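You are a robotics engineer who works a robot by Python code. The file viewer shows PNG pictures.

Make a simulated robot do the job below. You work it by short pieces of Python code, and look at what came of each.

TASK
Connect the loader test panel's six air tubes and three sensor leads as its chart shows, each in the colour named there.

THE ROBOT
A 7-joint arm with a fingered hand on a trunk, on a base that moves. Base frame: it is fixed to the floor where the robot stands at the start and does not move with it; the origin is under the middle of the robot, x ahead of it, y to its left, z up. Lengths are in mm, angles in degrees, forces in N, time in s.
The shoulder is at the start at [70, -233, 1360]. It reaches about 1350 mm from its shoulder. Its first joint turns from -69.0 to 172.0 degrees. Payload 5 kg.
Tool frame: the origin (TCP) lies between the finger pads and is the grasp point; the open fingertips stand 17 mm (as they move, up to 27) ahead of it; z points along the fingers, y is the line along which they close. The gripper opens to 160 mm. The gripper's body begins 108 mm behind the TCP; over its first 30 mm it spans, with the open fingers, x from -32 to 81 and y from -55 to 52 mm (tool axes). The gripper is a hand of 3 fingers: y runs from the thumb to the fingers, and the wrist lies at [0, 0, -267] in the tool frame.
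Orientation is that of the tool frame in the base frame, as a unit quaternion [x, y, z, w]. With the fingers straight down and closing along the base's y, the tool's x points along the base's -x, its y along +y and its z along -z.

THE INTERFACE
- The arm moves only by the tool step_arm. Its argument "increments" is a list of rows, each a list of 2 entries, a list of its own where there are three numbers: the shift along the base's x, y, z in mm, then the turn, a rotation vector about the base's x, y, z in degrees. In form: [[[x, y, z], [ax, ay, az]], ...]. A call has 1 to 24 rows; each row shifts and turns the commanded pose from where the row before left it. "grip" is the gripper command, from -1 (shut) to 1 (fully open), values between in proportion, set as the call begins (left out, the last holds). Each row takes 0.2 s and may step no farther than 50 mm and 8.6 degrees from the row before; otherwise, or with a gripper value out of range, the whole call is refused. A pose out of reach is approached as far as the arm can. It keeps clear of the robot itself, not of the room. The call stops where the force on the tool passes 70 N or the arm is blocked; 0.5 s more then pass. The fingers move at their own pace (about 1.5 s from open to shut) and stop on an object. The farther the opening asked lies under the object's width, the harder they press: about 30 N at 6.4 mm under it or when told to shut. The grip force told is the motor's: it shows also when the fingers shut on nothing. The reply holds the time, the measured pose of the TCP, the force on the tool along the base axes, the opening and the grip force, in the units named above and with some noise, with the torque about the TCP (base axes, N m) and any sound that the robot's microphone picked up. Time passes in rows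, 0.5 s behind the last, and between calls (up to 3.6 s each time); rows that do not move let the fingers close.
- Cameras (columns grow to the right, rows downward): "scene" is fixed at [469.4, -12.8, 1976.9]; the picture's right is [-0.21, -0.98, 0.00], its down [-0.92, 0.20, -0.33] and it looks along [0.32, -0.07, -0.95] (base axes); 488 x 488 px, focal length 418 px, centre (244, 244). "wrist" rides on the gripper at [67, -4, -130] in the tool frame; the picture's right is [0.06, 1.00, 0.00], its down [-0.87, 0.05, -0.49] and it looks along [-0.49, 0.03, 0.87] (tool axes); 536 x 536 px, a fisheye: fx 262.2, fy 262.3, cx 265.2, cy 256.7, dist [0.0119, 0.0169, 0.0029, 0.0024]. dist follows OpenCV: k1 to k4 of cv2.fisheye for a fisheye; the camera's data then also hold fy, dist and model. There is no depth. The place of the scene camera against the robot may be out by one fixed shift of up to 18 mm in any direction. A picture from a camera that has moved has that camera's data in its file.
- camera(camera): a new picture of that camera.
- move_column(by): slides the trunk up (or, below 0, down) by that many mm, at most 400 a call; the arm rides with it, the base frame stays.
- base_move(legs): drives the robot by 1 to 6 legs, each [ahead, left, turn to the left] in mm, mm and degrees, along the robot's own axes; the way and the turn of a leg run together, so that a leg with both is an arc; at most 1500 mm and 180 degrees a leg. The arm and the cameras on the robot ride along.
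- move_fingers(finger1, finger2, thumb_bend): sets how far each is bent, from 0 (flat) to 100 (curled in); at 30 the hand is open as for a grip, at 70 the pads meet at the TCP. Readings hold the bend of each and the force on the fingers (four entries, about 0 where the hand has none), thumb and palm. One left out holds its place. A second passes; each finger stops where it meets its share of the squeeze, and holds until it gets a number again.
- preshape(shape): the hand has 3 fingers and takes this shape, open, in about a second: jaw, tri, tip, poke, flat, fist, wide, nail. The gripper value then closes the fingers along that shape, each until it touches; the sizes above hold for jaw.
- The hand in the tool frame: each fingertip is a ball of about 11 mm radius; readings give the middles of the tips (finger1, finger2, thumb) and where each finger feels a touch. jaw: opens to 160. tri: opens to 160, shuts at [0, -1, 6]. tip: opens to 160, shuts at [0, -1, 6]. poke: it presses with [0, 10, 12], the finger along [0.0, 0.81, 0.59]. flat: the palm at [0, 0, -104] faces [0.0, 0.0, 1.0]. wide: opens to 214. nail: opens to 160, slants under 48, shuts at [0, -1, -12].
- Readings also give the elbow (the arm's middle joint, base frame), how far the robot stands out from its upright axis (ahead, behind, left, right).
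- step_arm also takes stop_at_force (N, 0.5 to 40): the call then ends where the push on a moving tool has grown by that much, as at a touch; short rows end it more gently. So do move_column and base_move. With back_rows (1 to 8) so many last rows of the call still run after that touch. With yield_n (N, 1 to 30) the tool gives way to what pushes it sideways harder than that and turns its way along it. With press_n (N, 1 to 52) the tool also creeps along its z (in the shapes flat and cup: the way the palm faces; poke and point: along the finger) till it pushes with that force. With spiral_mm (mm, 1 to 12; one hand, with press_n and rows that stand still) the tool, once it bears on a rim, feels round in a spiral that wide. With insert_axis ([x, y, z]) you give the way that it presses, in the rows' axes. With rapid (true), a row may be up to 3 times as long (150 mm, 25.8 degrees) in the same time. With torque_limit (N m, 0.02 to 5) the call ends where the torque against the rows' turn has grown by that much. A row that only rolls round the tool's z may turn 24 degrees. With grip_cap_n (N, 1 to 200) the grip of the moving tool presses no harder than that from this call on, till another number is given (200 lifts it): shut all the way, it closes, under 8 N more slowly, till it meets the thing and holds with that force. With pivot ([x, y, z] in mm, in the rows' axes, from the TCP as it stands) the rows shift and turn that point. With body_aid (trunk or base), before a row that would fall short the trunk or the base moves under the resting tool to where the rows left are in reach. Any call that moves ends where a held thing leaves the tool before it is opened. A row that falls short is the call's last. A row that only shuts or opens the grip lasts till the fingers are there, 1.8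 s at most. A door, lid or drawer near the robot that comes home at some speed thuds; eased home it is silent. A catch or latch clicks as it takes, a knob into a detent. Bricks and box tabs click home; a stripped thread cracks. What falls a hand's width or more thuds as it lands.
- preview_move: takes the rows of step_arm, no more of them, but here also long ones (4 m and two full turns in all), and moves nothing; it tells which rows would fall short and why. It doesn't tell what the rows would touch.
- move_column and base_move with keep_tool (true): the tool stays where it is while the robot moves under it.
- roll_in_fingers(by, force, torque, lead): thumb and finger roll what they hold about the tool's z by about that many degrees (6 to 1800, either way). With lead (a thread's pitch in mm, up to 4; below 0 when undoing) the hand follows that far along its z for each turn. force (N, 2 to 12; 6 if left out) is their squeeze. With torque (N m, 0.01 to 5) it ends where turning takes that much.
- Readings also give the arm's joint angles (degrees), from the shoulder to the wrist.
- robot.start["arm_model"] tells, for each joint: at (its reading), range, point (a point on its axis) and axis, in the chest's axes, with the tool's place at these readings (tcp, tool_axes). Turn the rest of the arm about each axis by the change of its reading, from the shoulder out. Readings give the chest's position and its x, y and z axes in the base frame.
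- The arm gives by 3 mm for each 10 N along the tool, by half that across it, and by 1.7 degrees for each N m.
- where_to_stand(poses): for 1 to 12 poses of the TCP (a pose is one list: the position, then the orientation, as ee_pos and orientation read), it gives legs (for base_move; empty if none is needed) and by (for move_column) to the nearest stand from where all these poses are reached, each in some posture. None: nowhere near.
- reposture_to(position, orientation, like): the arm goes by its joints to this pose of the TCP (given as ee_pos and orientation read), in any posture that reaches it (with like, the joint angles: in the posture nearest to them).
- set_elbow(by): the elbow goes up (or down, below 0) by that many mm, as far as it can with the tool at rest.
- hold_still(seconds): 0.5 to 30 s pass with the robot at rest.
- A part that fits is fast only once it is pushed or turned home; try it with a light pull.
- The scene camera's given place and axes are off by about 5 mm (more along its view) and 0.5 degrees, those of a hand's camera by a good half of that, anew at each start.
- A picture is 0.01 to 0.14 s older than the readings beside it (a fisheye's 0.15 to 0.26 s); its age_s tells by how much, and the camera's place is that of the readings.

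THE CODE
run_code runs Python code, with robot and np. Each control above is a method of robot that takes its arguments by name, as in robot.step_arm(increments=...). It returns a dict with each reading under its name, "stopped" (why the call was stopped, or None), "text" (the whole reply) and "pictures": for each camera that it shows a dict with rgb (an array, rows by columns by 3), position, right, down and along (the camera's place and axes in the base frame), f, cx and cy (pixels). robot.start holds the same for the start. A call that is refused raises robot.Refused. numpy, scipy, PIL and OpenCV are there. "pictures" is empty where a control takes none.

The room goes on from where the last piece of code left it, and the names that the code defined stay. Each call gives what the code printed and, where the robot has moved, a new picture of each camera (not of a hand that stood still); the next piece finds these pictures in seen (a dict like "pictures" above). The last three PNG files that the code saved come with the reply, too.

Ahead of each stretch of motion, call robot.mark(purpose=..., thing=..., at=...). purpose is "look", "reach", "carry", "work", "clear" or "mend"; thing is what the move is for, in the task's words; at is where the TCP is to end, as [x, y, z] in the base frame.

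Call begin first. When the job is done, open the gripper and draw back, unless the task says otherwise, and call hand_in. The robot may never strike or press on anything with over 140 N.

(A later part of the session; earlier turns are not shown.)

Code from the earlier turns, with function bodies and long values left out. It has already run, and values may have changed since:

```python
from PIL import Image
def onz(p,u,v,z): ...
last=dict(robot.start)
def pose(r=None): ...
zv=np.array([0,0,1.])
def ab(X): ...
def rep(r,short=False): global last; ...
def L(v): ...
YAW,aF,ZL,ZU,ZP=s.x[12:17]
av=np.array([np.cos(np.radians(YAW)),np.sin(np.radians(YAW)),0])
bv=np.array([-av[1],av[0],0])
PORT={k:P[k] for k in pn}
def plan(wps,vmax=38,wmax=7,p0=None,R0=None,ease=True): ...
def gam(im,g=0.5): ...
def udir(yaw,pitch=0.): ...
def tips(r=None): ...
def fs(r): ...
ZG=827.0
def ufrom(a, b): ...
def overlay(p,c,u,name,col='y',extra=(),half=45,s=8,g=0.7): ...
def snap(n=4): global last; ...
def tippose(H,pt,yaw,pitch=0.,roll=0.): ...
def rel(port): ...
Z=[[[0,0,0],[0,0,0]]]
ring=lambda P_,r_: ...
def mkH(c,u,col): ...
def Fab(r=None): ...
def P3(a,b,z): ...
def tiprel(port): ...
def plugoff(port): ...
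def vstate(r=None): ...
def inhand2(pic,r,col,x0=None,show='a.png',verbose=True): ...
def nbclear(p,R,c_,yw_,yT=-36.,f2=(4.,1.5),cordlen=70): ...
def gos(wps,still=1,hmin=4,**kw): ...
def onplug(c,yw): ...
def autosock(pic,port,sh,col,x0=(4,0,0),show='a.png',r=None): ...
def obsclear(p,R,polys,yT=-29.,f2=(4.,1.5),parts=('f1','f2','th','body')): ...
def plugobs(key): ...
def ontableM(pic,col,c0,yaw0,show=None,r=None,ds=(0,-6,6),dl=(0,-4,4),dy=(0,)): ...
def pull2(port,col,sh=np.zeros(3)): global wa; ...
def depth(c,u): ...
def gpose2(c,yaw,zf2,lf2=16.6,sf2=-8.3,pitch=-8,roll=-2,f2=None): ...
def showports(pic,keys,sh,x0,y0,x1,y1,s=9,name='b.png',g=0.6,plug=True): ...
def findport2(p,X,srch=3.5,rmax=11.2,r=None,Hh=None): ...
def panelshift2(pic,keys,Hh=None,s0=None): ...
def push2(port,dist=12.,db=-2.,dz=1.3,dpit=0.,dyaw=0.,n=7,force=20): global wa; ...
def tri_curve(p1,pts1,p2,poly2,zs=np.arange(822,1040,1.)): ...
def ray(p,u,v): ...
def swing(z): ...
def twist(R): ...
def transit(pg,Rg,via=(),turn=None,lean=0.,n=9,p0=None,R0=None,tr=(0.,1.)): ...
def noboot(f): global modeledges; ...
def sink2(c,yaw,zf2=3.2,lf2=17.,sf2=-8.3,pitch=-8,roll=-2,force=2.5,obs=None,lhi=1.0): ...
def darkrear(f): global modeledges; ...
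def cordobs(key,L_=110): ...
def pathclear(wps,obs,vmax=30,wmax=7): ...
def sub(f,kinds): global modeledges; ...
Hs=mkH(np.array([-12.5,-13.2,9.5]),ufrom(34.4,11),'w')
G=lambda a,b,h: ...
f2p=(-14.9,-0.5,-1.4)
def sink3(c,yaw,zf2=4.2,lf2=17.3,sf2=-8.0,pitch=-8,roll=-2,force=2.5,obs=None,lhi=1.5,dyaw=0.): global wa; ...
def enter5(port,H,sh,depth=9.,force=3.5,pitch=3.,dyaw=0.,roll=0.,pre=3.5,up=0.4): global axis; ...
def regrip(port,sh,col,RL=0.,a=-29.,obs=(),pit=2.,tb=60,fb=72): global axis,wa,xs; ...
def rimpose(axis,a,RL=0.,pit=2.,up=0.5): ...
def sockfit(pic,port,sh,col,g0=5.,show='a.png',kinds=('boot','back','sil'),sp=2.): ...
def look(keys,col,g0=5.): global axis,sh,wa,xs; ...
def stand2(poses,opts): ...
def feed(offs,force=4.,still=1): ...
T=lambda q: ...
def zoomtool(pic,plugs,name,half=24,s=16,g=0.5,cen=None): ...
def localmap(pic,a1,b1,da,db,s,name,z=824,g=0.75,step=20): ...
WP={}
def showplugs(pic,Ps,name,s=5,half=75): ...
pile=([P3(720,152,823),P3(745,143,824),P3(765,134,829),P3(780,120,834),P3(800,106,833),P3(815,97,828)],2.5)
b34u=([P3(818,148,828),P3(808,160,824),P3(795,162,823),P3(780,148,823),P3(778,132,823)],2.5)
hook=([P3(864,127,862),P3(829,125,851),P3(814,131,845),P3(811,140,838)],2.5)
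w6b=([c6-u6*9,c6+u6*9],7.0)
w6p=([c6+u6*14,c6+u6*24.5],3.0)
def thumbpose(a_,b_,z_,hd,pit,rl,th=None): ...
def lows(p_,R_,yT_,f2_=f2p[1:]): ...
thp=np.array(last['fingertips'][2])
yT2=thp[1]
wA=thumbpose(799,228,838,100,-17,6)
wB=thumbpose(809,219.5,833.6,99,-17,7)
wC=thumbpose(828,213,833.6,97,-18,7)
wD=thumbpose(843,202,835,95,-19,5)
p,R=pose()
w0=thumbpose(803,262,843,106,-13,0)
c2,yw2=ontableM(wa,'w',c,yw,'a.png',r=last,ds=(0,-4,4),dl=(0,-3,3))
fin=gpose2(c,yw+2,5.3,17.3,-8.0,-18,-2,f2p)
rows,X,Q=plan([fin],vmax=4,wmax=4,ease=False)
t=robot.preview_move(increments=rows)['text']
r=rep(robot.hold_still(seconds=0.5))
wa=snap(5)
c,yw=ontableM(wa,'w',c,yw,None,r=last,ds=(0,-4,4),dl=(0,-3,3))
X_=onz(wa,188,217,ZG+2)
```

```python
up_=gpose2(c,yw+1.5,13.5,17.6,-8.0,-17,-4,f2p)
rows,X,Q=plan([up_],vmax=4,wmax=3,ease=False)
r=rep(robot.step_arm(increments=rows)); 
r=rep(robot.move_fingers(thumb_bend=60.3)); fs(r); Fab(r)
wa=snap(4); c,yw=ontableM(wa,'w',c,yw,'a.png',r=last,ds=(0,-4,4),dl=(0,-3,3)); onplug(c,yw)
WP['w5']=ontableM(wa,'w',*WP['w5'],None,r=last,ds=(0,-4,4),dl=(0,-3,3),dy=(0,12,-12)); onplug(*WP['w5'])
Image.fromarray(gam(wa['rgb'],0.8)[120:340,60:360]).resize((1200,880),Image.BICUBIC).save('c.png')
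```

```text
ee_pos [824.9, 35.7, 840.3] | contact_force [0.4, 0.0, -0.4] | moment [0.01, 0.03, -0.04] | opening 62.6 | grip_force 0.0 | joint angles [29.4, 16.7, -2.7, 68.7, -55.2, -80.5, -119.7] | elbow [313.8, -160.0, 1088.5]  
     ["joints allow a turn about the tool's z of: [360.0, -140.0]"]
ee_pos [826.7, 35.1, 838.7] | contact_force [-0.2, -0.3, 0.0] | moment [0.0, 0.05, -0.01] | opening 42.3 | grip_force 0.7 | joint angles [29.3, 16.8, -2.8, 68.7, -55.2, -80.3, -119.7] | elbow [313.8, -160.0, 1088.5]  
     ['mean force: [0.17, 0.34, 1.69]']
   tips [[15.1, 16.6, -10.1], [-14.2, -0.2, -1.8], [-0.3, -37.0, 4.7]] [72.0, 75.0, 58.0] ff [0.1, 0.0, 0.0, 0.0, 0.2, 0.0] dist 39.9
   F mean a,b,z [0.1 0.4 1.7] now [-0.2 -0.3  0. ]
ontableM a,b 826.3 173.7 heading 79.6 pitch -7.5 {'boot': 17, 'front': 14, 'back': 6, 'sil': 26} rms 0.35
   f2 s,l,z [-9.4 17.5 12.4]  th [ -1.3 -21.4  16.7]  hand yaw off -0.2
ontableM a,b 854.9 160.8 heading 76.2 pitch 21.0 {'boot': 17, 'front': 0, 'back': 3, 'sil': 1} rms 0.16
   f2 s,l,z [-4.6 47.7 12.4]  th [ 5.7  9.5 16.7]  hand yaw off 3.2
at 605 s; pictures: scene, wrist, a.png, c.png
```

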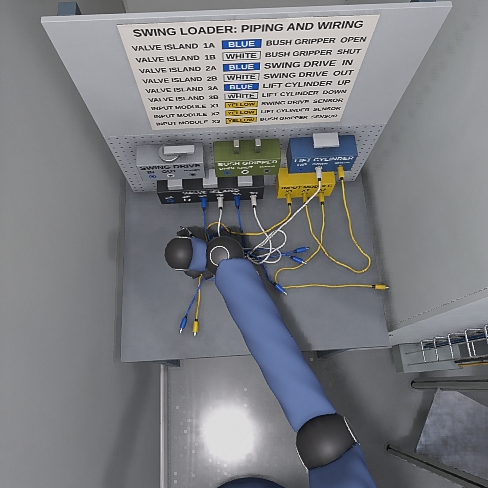

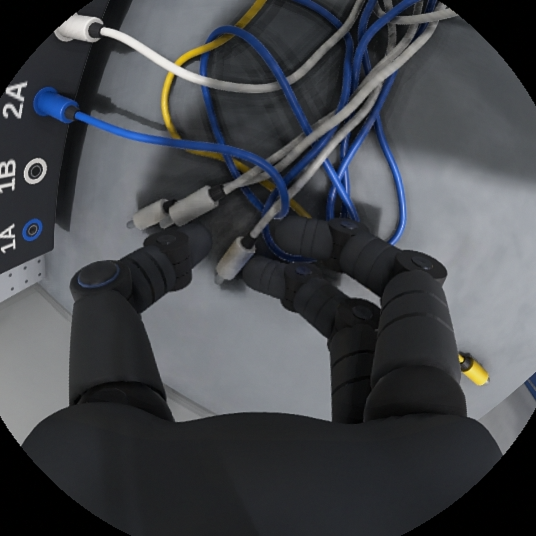

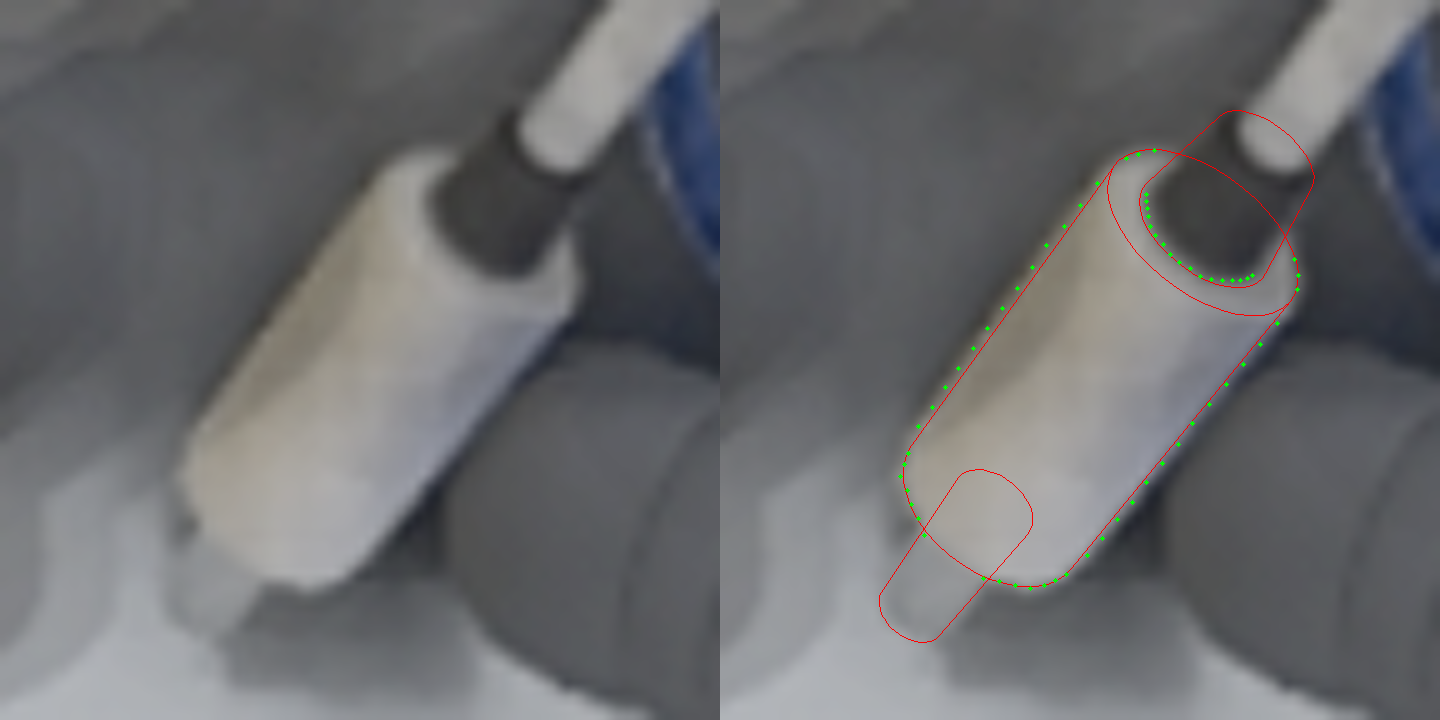

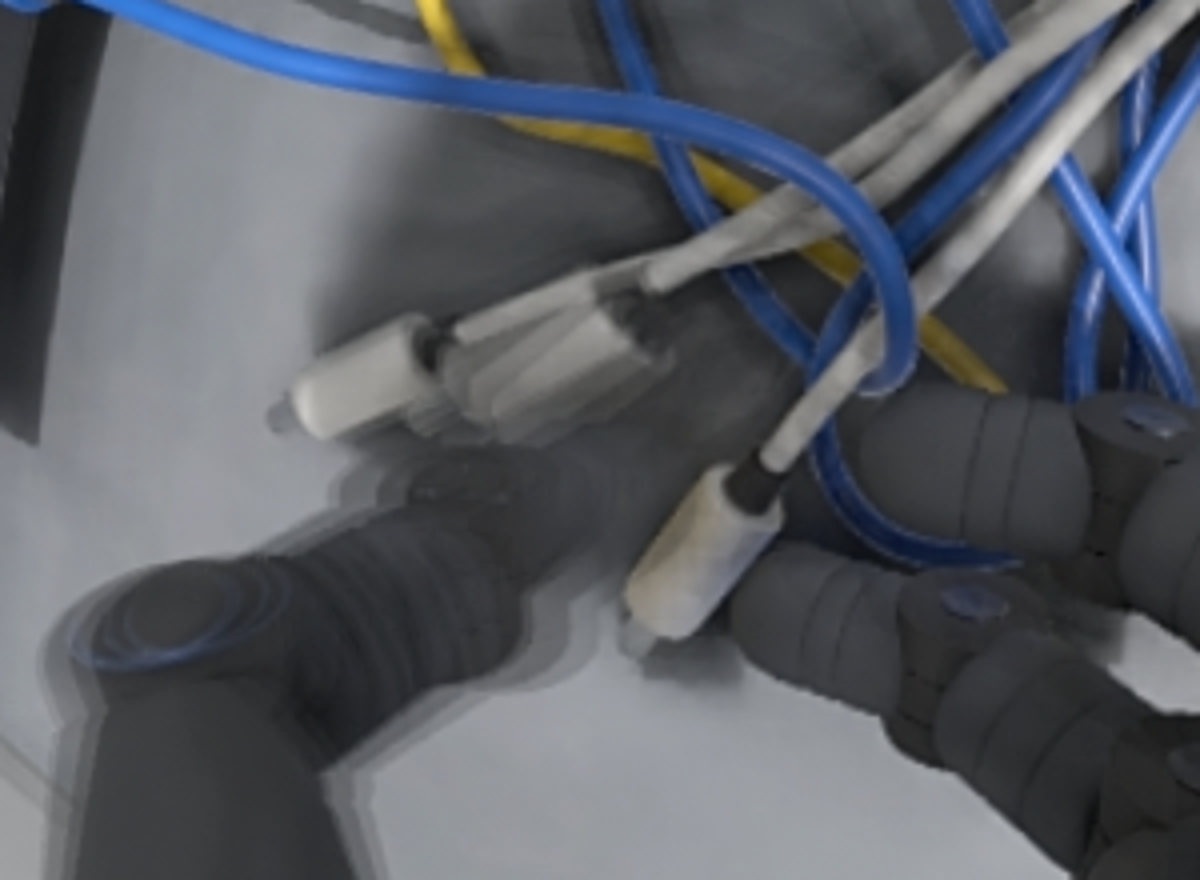

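```python
wa=snap(3); X_=onz(wa,190,208,ZG+2); WP['w5']=ontableM(wa,'w',np.r_[X_[:2],ZG],YAW+52,None,r=last,ds=(0,-4,4),dl=(0,-3,3),dy=(0,12,-12)); onplug(*WP['w5'])
c,yw=ontableM(wa,'w',c,yw,None,r=last,ds=(0,-4,4),dl=(0,-3,3))
fin=gpose2(c,yw+1,5.0,17.3,-8.3,-17,-2.5,f2p)
print(lows(*fin,-23),nbclear(*fin,*WP['w5'],-33.,f2p[1:])['th'],obsclear(*fin,[pile,b34u,hook],-33.,f2p[1:]))
rows,X,Q=plan([fin],vmax=3,wmax=3,ease=False)
r=rep(robot.step_arm(increments=rows+Z*2,stop_at_force=4)); fs(r); Fab(r)
wa=snap(4); c,yw=ontableM(wa,'w',c,yw,'a.png',r=last,ds=(0,-4,4),dl=(0,-3,3)); onplug(c,yw)
Image.fromarray(gam(wa['rgb'],0.8)[120:340,60:360]).resize((1200,880),Image.BICUBIC).save('c.png')
```

```text
ontableM a,b 861.4 158.6 heading 61.7 pitch 9.9 {'boot': 17, 'front': 9, 'back': 6, 'sil': 20} rms 0.62
   f2 s,l,z [-17.4  51.9  12.5]  th [ 2.2 17.5 16.8]  hand yaw off 17.7
ontableM a,b 826.2 173.9 heading 79.6 pitch -8.2 {'boot': 17, 'front': 14, 'back': 6, 'sil': 26} rms 0.33
{'f1': 9.9, 'f2': 1.2, 'th': 0.9} (0.9, 11.6, 3.2) [-4.4, -0.8, -2.8]
ee_pos [827.6, 34.7, 833.7] | contact_force [0.3, 0.5, -0.7] | moment [0.0, -0.02, 0.01] | opening 37.7 | grip_force 0.0 | joint angles [29.7, 17.0, -3.1, 67.5, -55.4, -79.5, -120.2] | elbow [314.9, -160.0, 1090.1]  
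     ['mean force: [-0.2, 0.43, -0.45]', "joints allow a turn about the tool's z of: [360.0, -140.0]"]
   tips [[15.1, 16.6, -10.1], [-14.2, -0.2, -1.8], [0.4, -32.1, 4.7]] [72.0, 75.0, 60.0] ff [0.0, 0.1, 0.1, 0.1, 0.0, 0.1] dist 35.7
   F mean a,b,z [-0.3  0.4 -0.4] now [ 0.2  0.5 -0.7]
ontableM a,b 825.3 173.8 heading 79.3 pitch -5.8 {'boot': 17, 'front': 8, 'back': 6, 'sil': 20} rms 0.27
   f2 s,l,z [-8.5 17.1  4.4]  th [ -3.  -18.    7.1]  hand yaw off 1.0
at 606 s; pictures: scene, wrist, a.png, c.png
```

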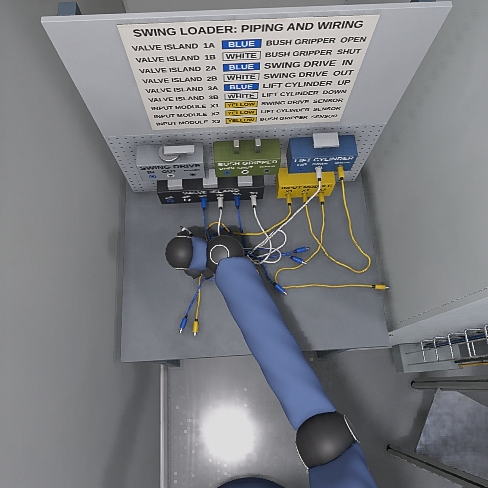

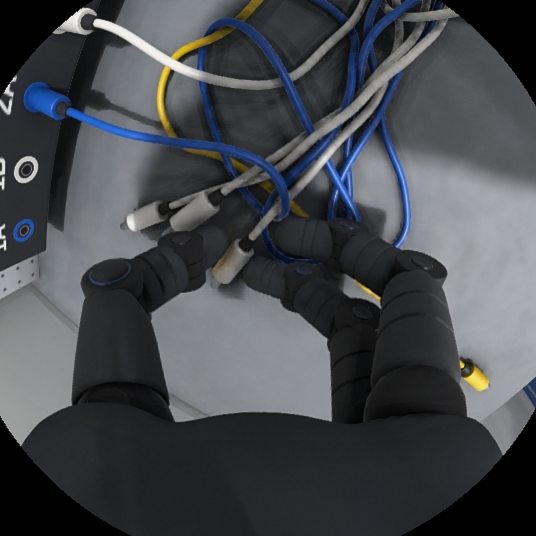

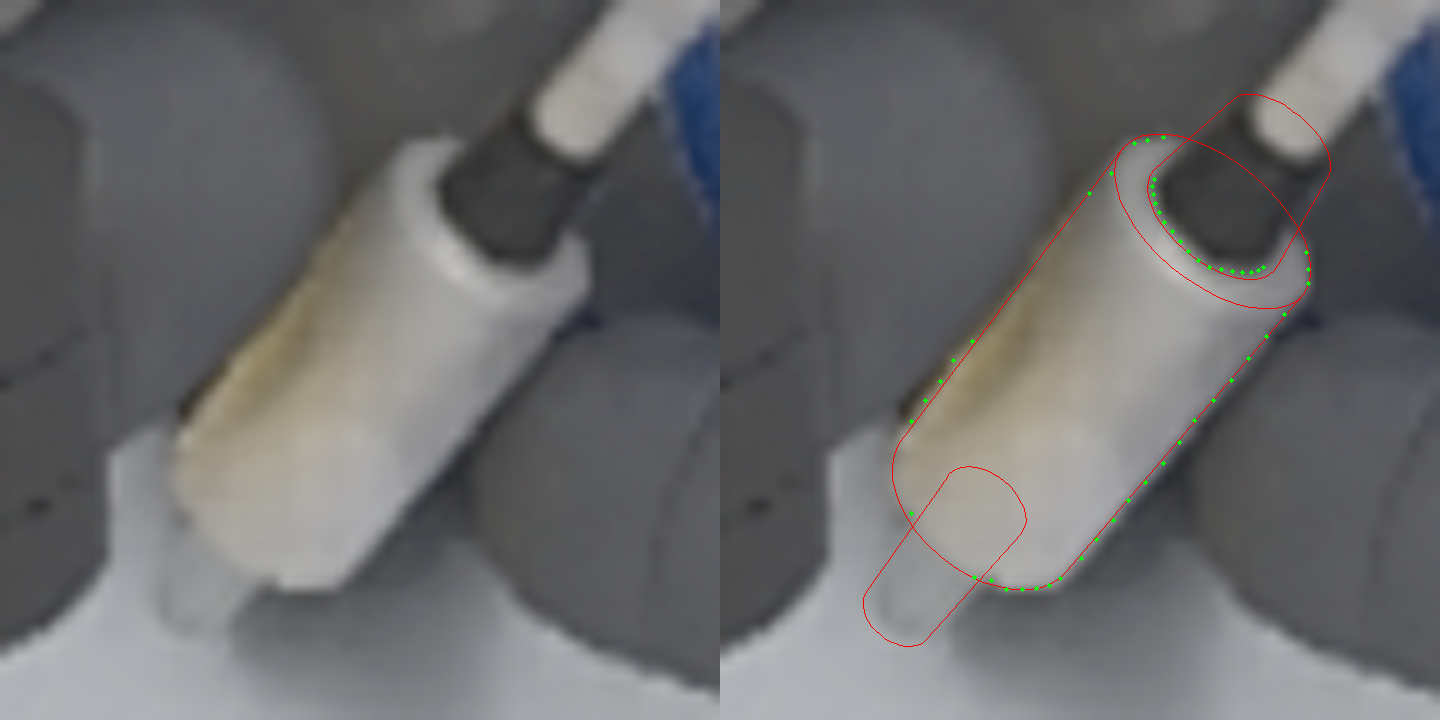

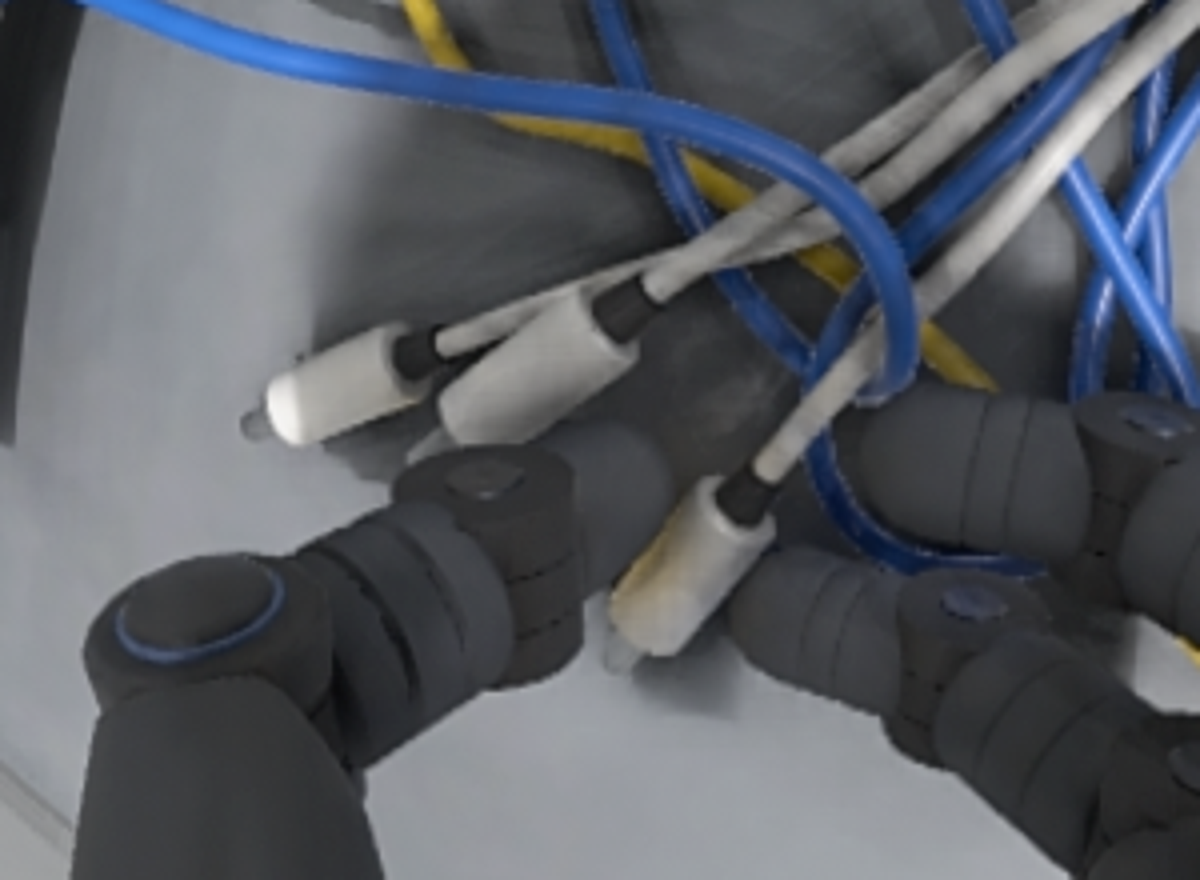

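```python
fin=gpose2(c,yw+1,4.4,17.0,-8.5,-11.5,-2,np.array(last['fingertips'][1]))
rows,X,Q=plan([fin],vmax=3,wmax=2,ease=False)
r=rep(robot.step_arm(increments=rows+Z,stop_at_force=2.5)); fs(r); Fab(r); onplug(c,yw)
if Fab(r)[2]<3:
    col='w'
    r=rep(robot.move_fingers(thumb_bend=64.7)); fs(r); Fab(r); vstate()
    wa=snap(4); cH,uH,x=inhand2(wa,last,col,x0=(-14,-13,8,32,13)); H=mkH(cH,uH,col)
    p,R=pose(); print('plug z',(p+R@cH)[2],'pitch',np.degrees(np.arcsin((R@uH)[2])))
```

```text
ee_pos [827.1, 34.4, 831.2] | contact_force [-1.6, -0.6, 2.1] | moment [-0.05, 0.07, 0.01] | opening 37.6 | grip_force 0.1 | joint angles [28.2, 16.8, 0.9, 68.6, -57.2, -74.7, -120.1] | elbow [308.7, -167.7, 1088.0]  
     ["joints allow a turn about the tool's z of: [360.0, -140.0]"]
   tips [[15.1, 16.6, -10.1], [-14.2, -0.2, -1.8], [0.4, -32.1, 4.7]] [72.0, 75.0, 60.0] ff [0.0, 0.0, 0.0, 0.0, 0.1, 0.0] dist 35.7
   F mean a,b,z [-1.5 -0.8  2.1] now [-1.5 -0.8  2.1]
   f2 s,l,z [-8.6 16.4  5.8]  th [ -3.5 -18.8   8.4]  hand yaw off 1.1
   F mean a,b,z [-1.5 -0.8  2.1] now [-1.5 -0.8  2.1]
ee_pos [827.4, 34.6, 831.6] | contact_force [-0.8, 0.2, 2.2] | moment [0.01, 0.05, 0.03] | opening 28.9 | grip_force 6.8 | joint angles [28.1, 16.8, 0.9, 68.7, -57.2, -74.6, -120.2] | elbow [308.7, -167.7, 1088.0]  
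     ['mean force: [0.3, -0.12, 2.19]', 'touch: [-, [-10.5, -2.8, 3.8], [-4.2, -14.1, 5.7]]']
   tips [[15.1, 16.6, -10.1], [-15.1, 3.0, 0.3], [-0.2, -21.4, 4.1]] [72.0, 74.0, 64.0] ff [0.1, 7.1, 0.0, 0.0, 6.7, 0.0] dist 28.8
   F mean a,b,z [ 0.3 -0.1  2.2] now [-0.8  0.1  2.2]
   dist 28.8  f2 touch offset [ 4.6 -5.8  3.5] 8.2  thumb offset [-4.   7.3  1.6]
inhand c [-14.57 -12.24   8.23] phi,tilt [30.05  7.12] sd [0.62 0.1  0.94 0.41 0.85] dT 15.4 d2 15.2 dM 2.5 s_T -22.1 s_2 -21.9 tip [-38.44 -26.05  11.67] {'boot': 17, 'front': 10, 'back': 5, 'sil': 6} rms 0.20
plug z 827.0981576575164 pitch 0.14949110274887883
at 608 s; pictures: scene, wrist, a.png
```

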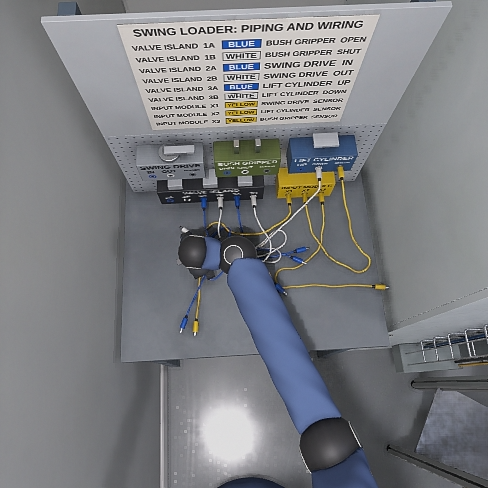

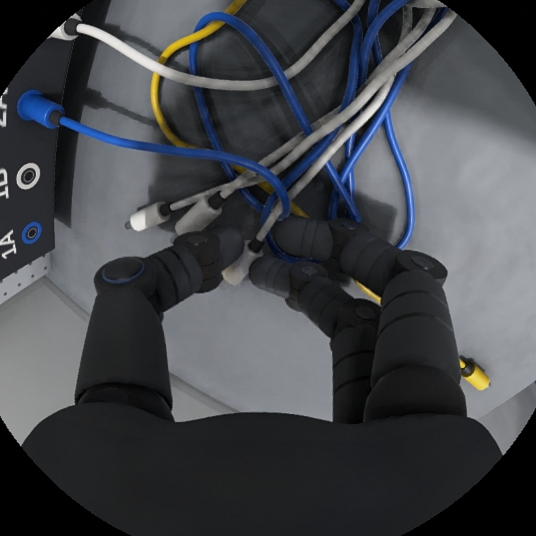

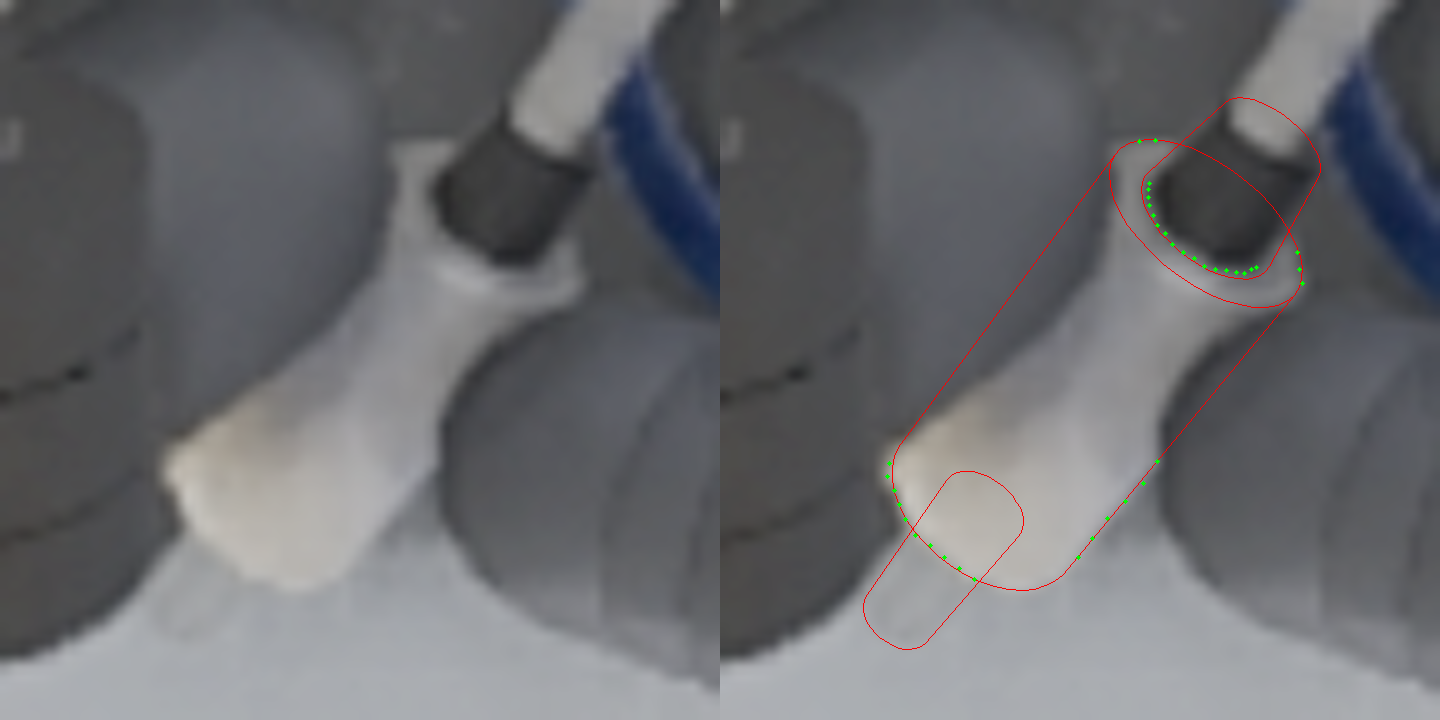

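```python
r=rep(robot.move_fingers(thumb_bend=65.5,finger2=80)); fs(r); Fab(r); vstate()
wa=snap(4); cH,uH,x=inhand2(wa,last,col,x0=x+[0,-3,-2,0,0]); H=mkH(cH,uH,col)
p,R=pose(); print('plug z',(p+R@cH)[2],'pitch',np.degrees(np.arcsin((R@uH)[2])))
```

```text
ee_pos [827.4, 34.6, 831.6] | contact_force [0.5, -0.4, 3.0] | moment [-0.03, 0.03, 0.03] | opening 27.7 | grip_force 12.0 | joint angles [28.1, 16.8, 0.9, 68.7, -57.1, -74.6, -120.2] | elbow [308.7, -167.7, 1088.0]  
     ['mean force: [-0.01, -0.5, 2.99]', 'touch: [-, [-10.0, -2.4, 7.3], [-4.4, -12.5, 5.4]]']
   tips [[15.1, 16.6, -10.1], [-14.8, 4.1, 0.2], [0.2, -21.2, 5.8]] [72.0, 74.0, 66.0] ff [0.1, 11.5, 0.0, 0.0, 12.5, 0.0] dist 29.9
   F mean a,b,z [ 0.1 -0.5  3. ] now [ 0.6 -0.3  3. ]
   dist 29.9  f2 touch offset [ 4.8 -6.5  7.1] 10.8  thumb offset [-4.6  8.7 -0.4]
inhand c [-14.73 -11.82   7.86] phi,tilt [28.96  5.22] sd [0.78 0.14 1.18 0.55 1.2 ] dT 15.5 d2 15.6 dM 0.7 s_T -22.5 s_2 -22.1 tip [-38.95 -25.23  10.39] {'boot': 17, 'front': 7, 'back': 2, 'sil': 6} rms 0.45
plug z 827.2410792422698 pitch 1.7236230773969983
at 610 s; pictures: scene, wrist, a.png
```

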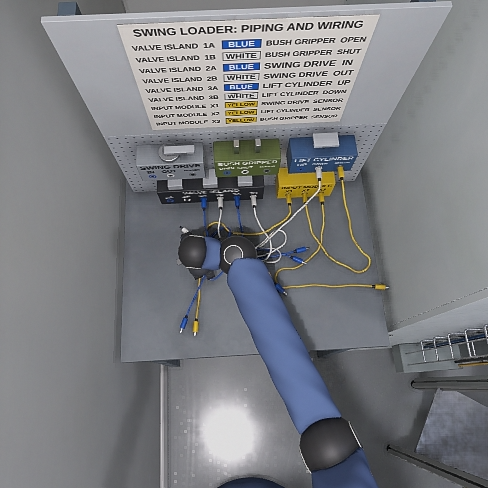

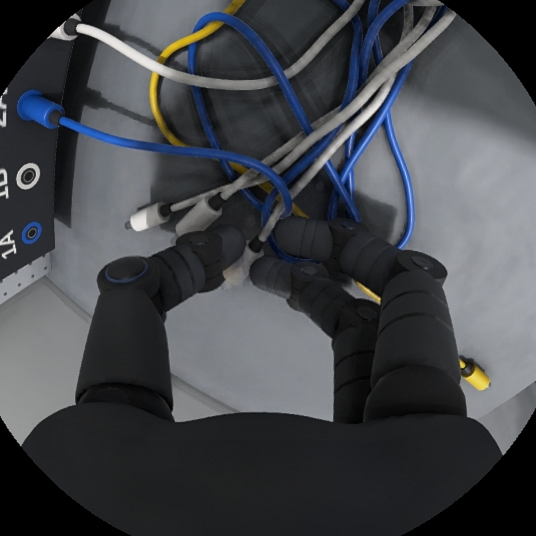

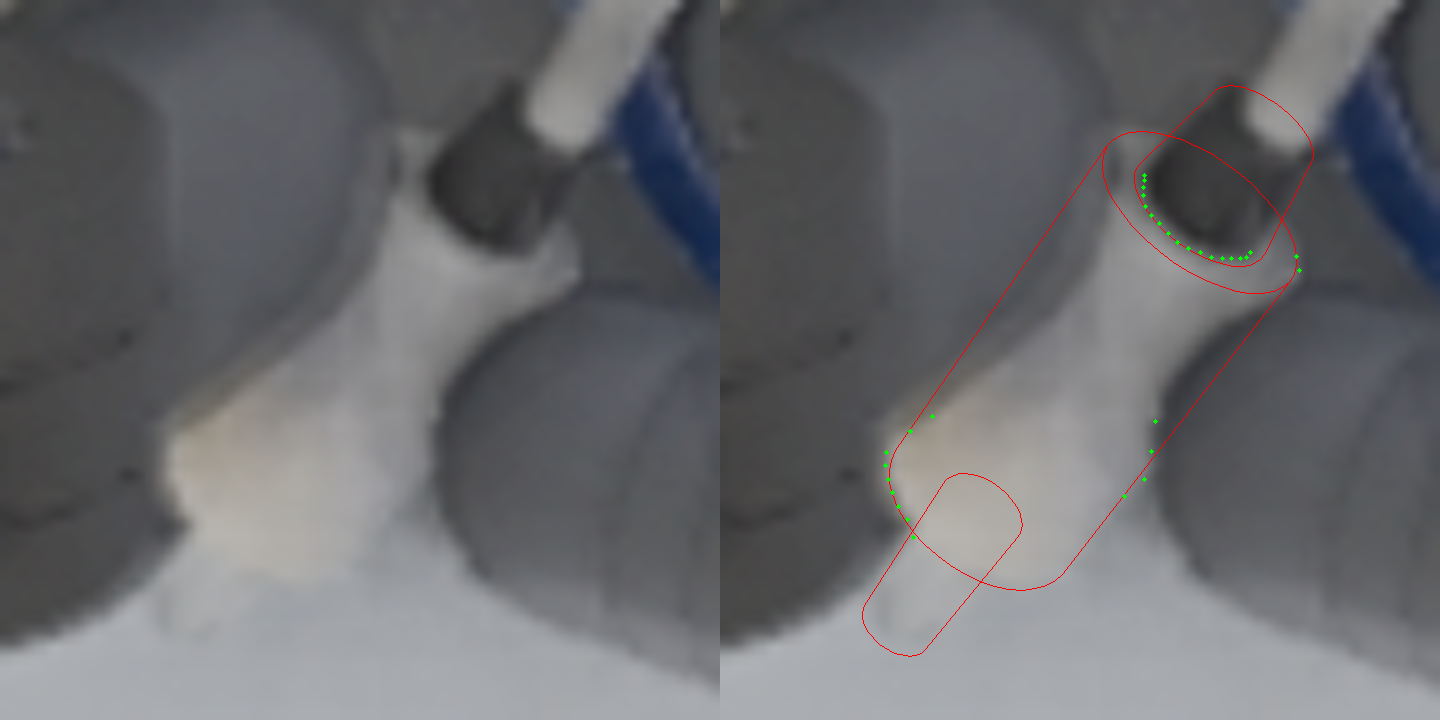

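```python
key='1B'; port=PORT[key]; RL=0.
robot.mark(purpose='carry',thing='white air tube to valve island 1B',at=L(tippose(Hs,port+av*14,YAW,3,RL)[0]))
u_=udir(yw)
r=rep(robot.step_arm(increments=[[L(zv*3),[0,0,0]],[L(zv*5+u_*3),[0,0,0]],[L(zv*6+u_*7),[0,0,0]],[L(zv*3+u_*5),[0,0,0]]]+Z)); fs(r); Fab(r); vstate()
wa=snap(5); cH,uH,x=inhand2(wa,last,col,x0=x); H=mkH(cH,uH,col)
```

```text
ee_pos [831.1, 48.2, 848.8] | contact_force [0.6, -0.1, -0.5] | moment [0.01, 0.0, 0.03] | opening 26.7 | grip_force 12.1 | joint angles [29.4, 15.7, 1.6, 68.7, -58.7, -76.5, -119.1] | elbow [313.0, -151.9, 1091.8]  
     ['touch: [-, [-10.0, -0.8, 6.4], [-3.7, -12.4, 6.2]]', "joints allow a turn about the tool's z of: [360.0, -140.0]"]
   tips [[14.5, 16.1, -8.8], [-14.1, 4.9, -0.3], [-0.2, -19.8, 3.7]] [72.0, 73.0, 65.0] ff [0.0, 12.3, 0.0, 0.1, 11.4, 0.0] dist 28.6
   F mean a,b,z [ 0.6 -0.  -0.5] now [ 0.6 -0.  -0.5]
   dist 28.6  f2 touch offset [ 4.1 -5.7  6.7] 9.7  thumb offset [-3.5  7.4  2.5]
inhand c [-14.27 -10.56   5.81] phi,tilt [30.8   1.52] sd [0.8  0.13 1.31 0.56 1.43] dT 15.3 d2 14.5 dM 0.8 s_T -21.2 s_2 -22.0 tip [-38.14 -24.79   6.55] {'boot': 17, 'front': 6, 'back': 4, 'sil': 4} rms 0.50
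at 611 s; pictures: scene, wrist, a.png
```

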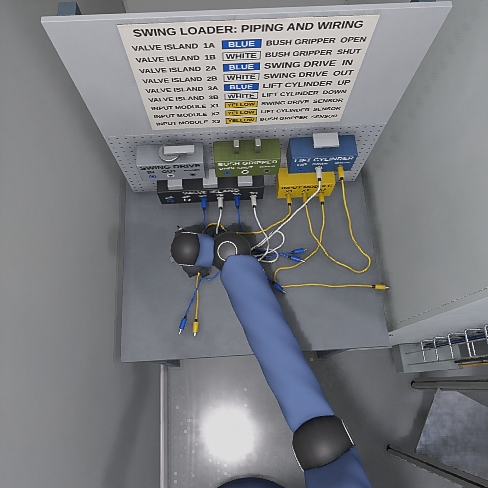

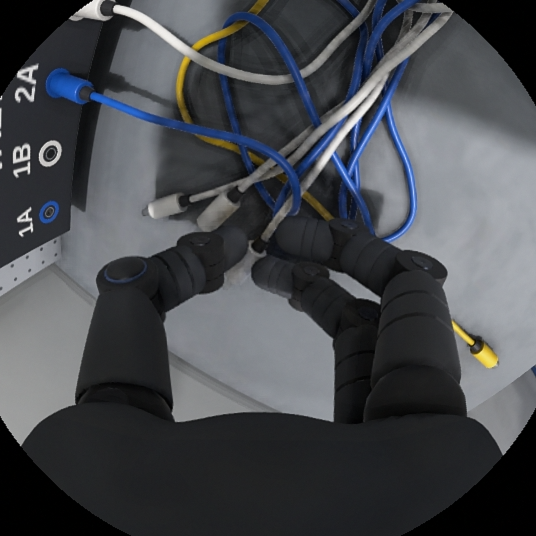

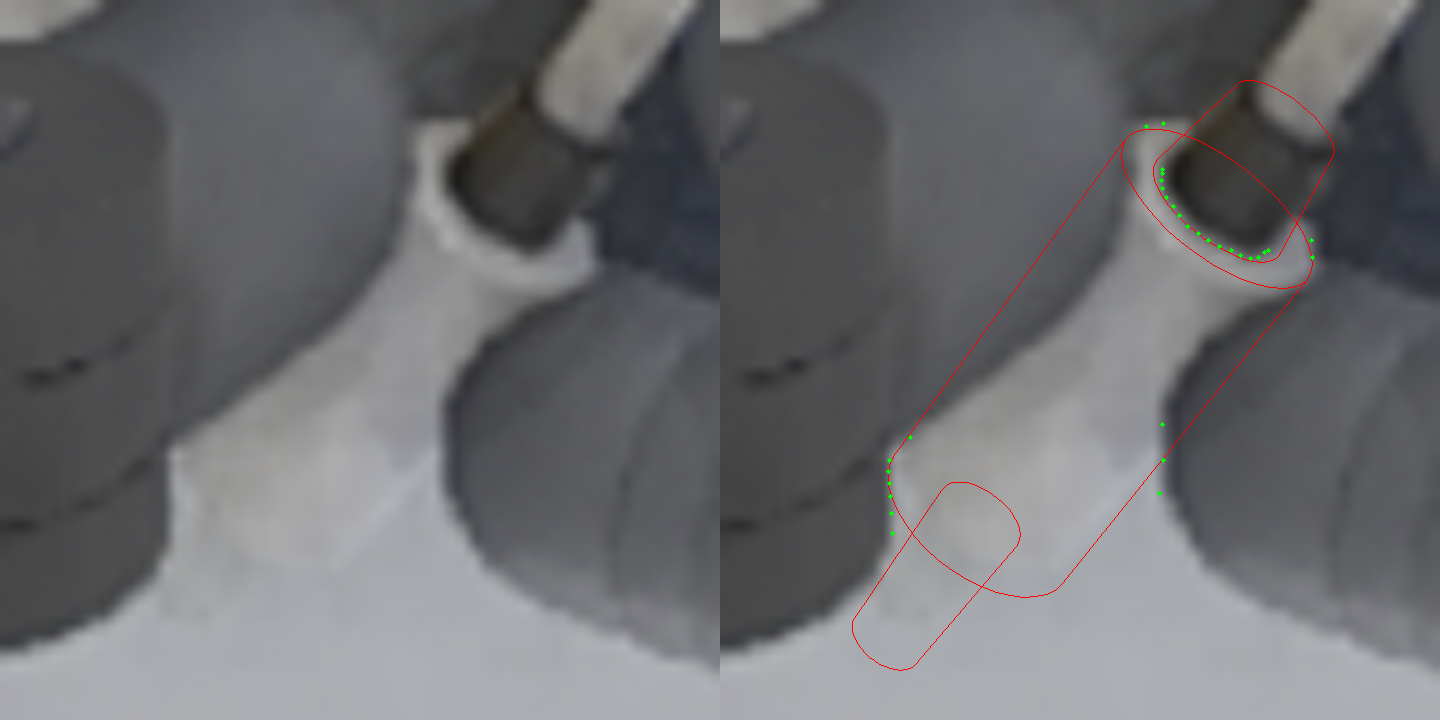

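```python
x=np.r_[-14.5,-11,7.2,30.5,6.]; H=mkH(x[:3],ufrom(*x[3:5]),col)
obs=[plugobs('2A')[0],cordobs('2A'),plugobs('2B')[0]]
pg,Rg=tippose(H,port+bv*1.2-zv*0.6-av*15+zv*1.0,YAW,5,RL)
wps=transit(pg,Rg,via=[P3(850,205,878),P3(890,195,885)],turn=-80,n=6,tr=(0.0,0.9))
X,Q=pathclear(wps,obs,vmax=18,wmax=7)
r=gos(wps,vmax=18,still=2); fs(r); Fab(r); vstate()
wa=snap(6); cH,uH,x=inhand2(wa,last,col,x0=x); H=mkH(cH,uH,col)
sh=panelshift2(wa,['1A','1B'],H); rel(port+sh)
overlay(wa,port+sh-av*20,av,'b.png',col,extra=[ring(port+sh,9.6)])
```

```text
obs min [24.7 21.4 63.1] at [15 15 15] box 26.4 rows 15
sim end q [ 44.  14. -10.  47. -13. -86. -78.] min margin 26 min clear 52 rows 15
sim end q [ 44.  14. -10.  47. -13. -86. -78.] min margin 26 min clear 52 rows 15
   hand clear start 100 min 26 end 26
ee_pos [927.1, 40.7, 876.4] | contact_force [0.2, -0.7, -0.7] | moment [0.0, -0.03, 0.02] | opening 26.0 | grip_force 12.2 | joint angles [43.3, 13.5, -9.6, 49.0, -14.9, -87.3, -76.8] | elbow [397.9, -89.0, 1170.7]  
     ['mean force: [-0.73, -0.56, -0.31]', 'touch: [-, [-9.7, -1.4, 7.0], [-3.7, -11.2, 5.8]]', "joints allow a turn about the tool's z of: [360.0, -210.0]"]
   tips [[14.5, 16.1, -8.8], [-14.1, 4.9, -0.3], [-0.1, -19.2, 3.9]] [72.0, 73.0, 65.0] ff [0.0, 12.9, 0.1, 0.0, 11.4, 0.0] dist 28.2
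   F mean a,b,z [-0.6 -0.7 -0.3] now [ 0.3 -0.7 -0.7]
   dist 28.2  f2 touch offset [ 4.4 -6.3  7.3] 10.6  thumb offset [-3.6  8.   1.9]
inhand c [-14.57  -9.97   8.17] phi,tilt [29.41  5.72] sd [0.64 0.14 1.   0.49 0.92] dT 15.5 d2 14.9 dM 1.1 s_T -22.3 s_2 -22.3 tip [-38.67 -23.55  10.94] {'boot': 17, 'front': 9, 'back': 2, 'sil': 5} rms 0.27
      1A [-0.9  0.8] cost 0.05 vis 1.00
      1B [-0.6  1. ] cost 0.02 vis 0.75
   panel shift a,b,z [ 1.7  0.3 -0.1] cost 0.6
   tip rel. port: along -17.3 left 2.9 up 0.4 | yaw 1.3 pitch 4.8
at 615 s; pictures: scene, wrist, a.png, b.png
```

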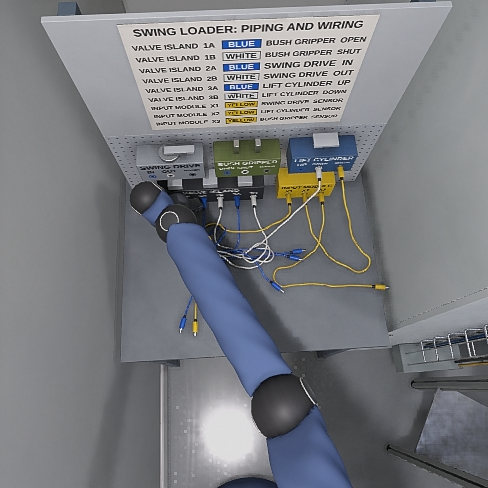

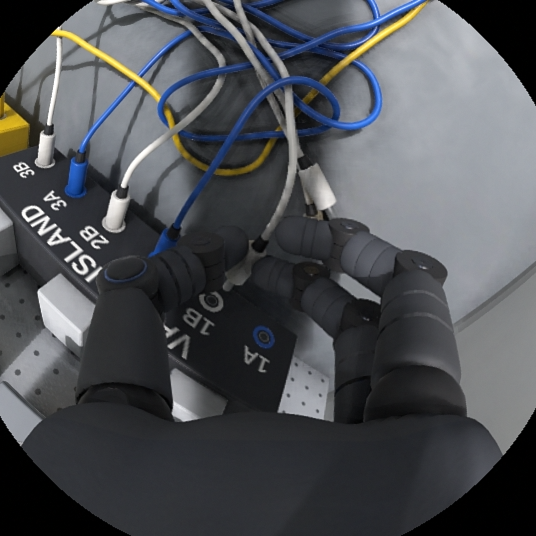

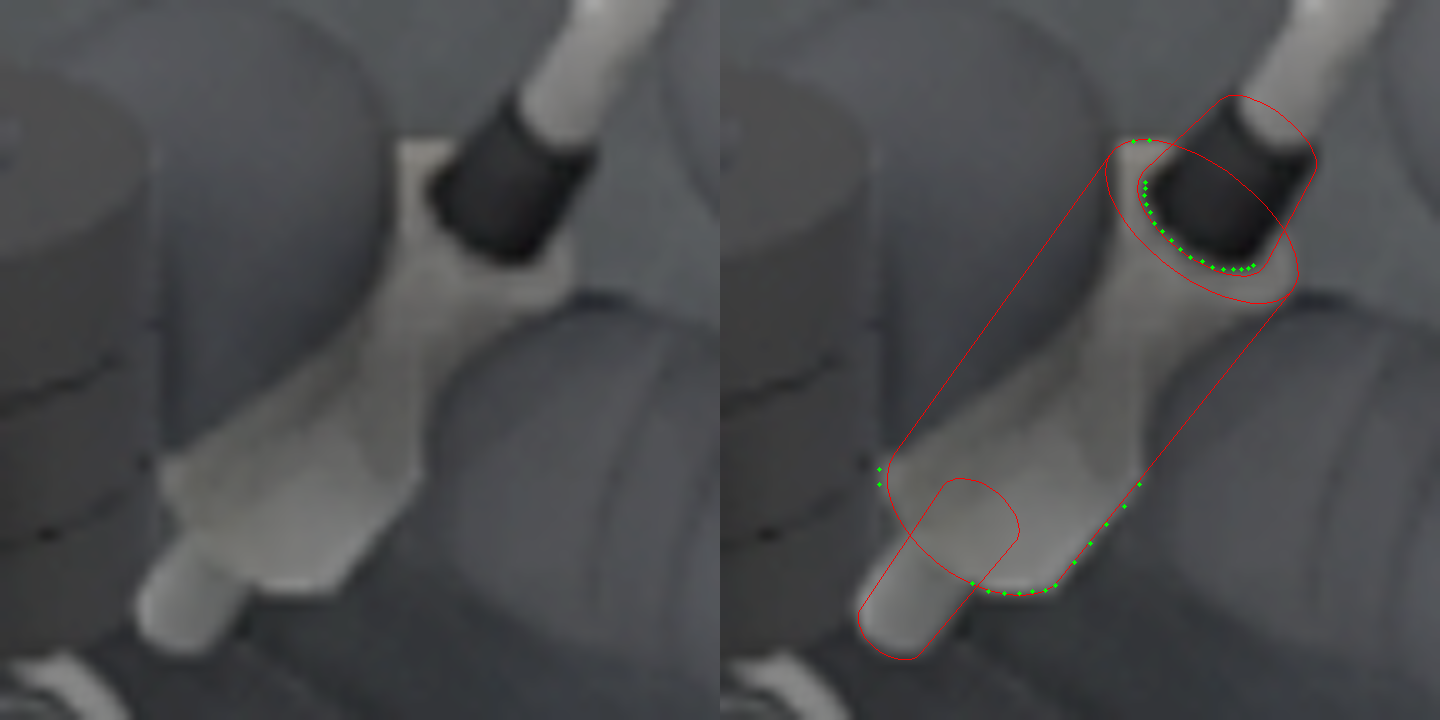

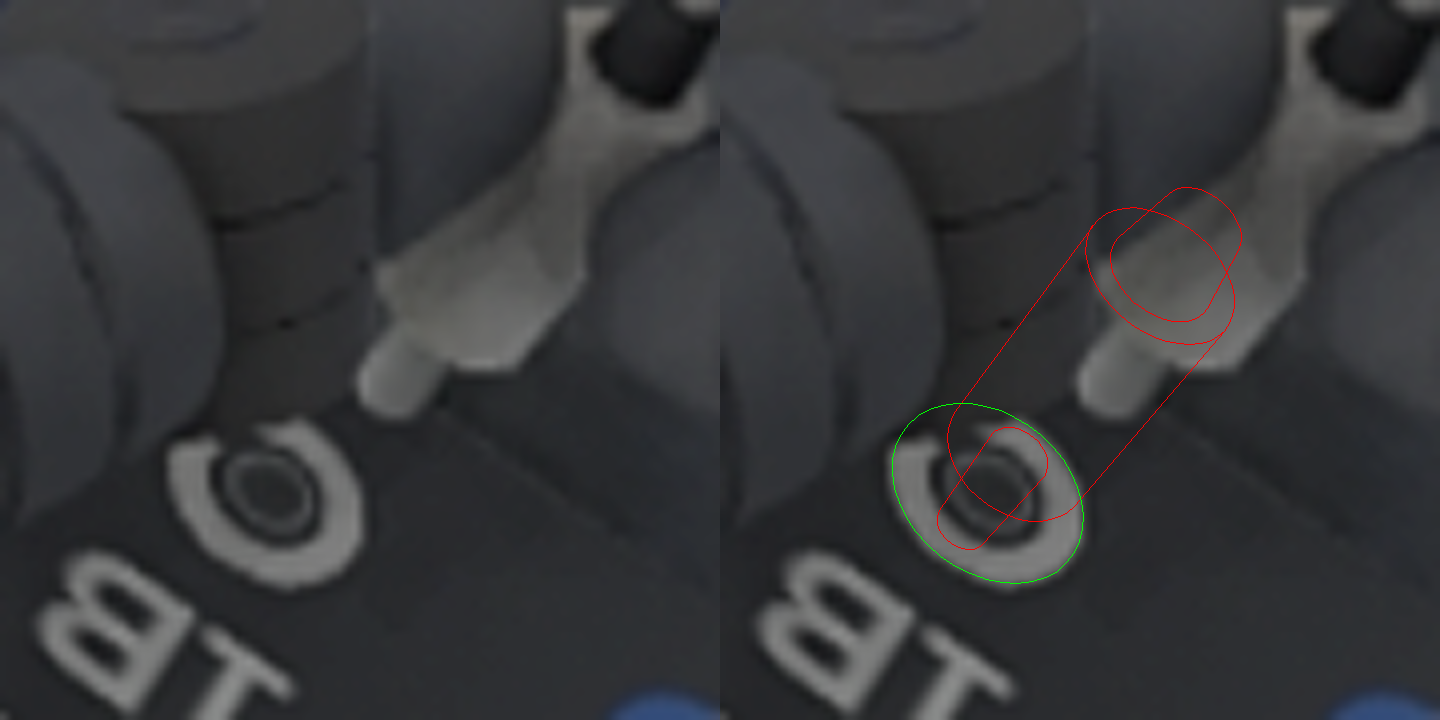

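```python
robot.mark(purpose='work',thing='white air tube into valve island 1B',at=L(tippose(H,port+av*14,YAW,8,RL)[0]))
r=enter5(port,H,sh,depth=8.5,pitch=3,roll=RL,up=0.0,force=6,pre=4.5)
wa=snap(6); sh=panelshift2(wa,['1A'],H,s0=sh); axis=port+sh; tiprel(axis); plugoff(axis)
cH2,uH2,x2=inhand2(wa,last,col,x0=x,show='b.png'); H_=H; H=mkH(cH2,uH2,col); rel(port+sh); H=H_
xs=autosock(wa,port,sh,col,x0=(7,0,0),show='a.png')
```

```text
box -0.3 link 7.8 rows 5+8
ee_pos [952.5, 36.4, 879.8] | contact_force [-4.7, -0.3, -1.0] | moment [0.0, 0.04, -0.01] | opening 25.3 | grip_force 12.4 | joint angles [49.1, 13.2, -10.3, 38.8, -14.2, -84.9, -77.5] | elbow [427.4, -71.0, 1210.5]  
     ['touch: [-, [-10.3, 0.1, 7.1], [-3.8, -10.9, 6.3]]', "joints allow a turn about the tool's z of: [320.0, -130.0]"]
   tips [[14.5, 16.1, -8.8], [-14.1, 4.9, -0.3], [-0.1, -19.2, 3.9]] [72.0, 73.0, 66.0] ff [0.2, 12.3, 0.0, 0.0, 11.7, 0.0] dist 28.2
   F mean a,b,z [-4.6 -1.  -1. ] now [-4.6 -1.  -1. ]
   dist 28.2  f2 touch offset [ 3.8 -4.8  7.4] 9.6  thumb offset [-3.7  8.3  2.4]
      1A [ 2.6 -3.4] cost 0.13 vis 1.00
   panel shift a,b,z [-0.2  1.8 -1.1] cost 3.7
    f2 [-28.5  14.6   4.4] th [-28.6 -13.6   6.3] touch-f2 [-28.4   7.   -1.6] touch-th [-29.   -5.3   1.9]
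   touch mid rel. axis [-28.7   0.9   0.2]
inhand c [-14.04  -9.49   7.97] phi,tilt [29.9  4.2] sd [0.52 0.11 0.78 0.56 1.04] dT 15.8 d2 14.7 dM 0.7 s_T -21.3 s_2 -21.5 tip [-38.07 -23.31  10.  ] {'boot': 10, 'front': 11, 'back': 3, 'sil': 2} rms 0.50
   tip rel. port: along 7.2 left 0.4 up 2.2 | yaw -0.4 pitch 4.3
   socket fit gap 5.2 yaw -0.7 pitch 5.8 db 0.5 dz 0.2 sd [0.6 0.5 1.4] {'boot': 11, 'front': 11, 'back': 3, 'sil': 2} rms 0.49
at 618 s; pictures: scene, wrist, b.png, a.png
```

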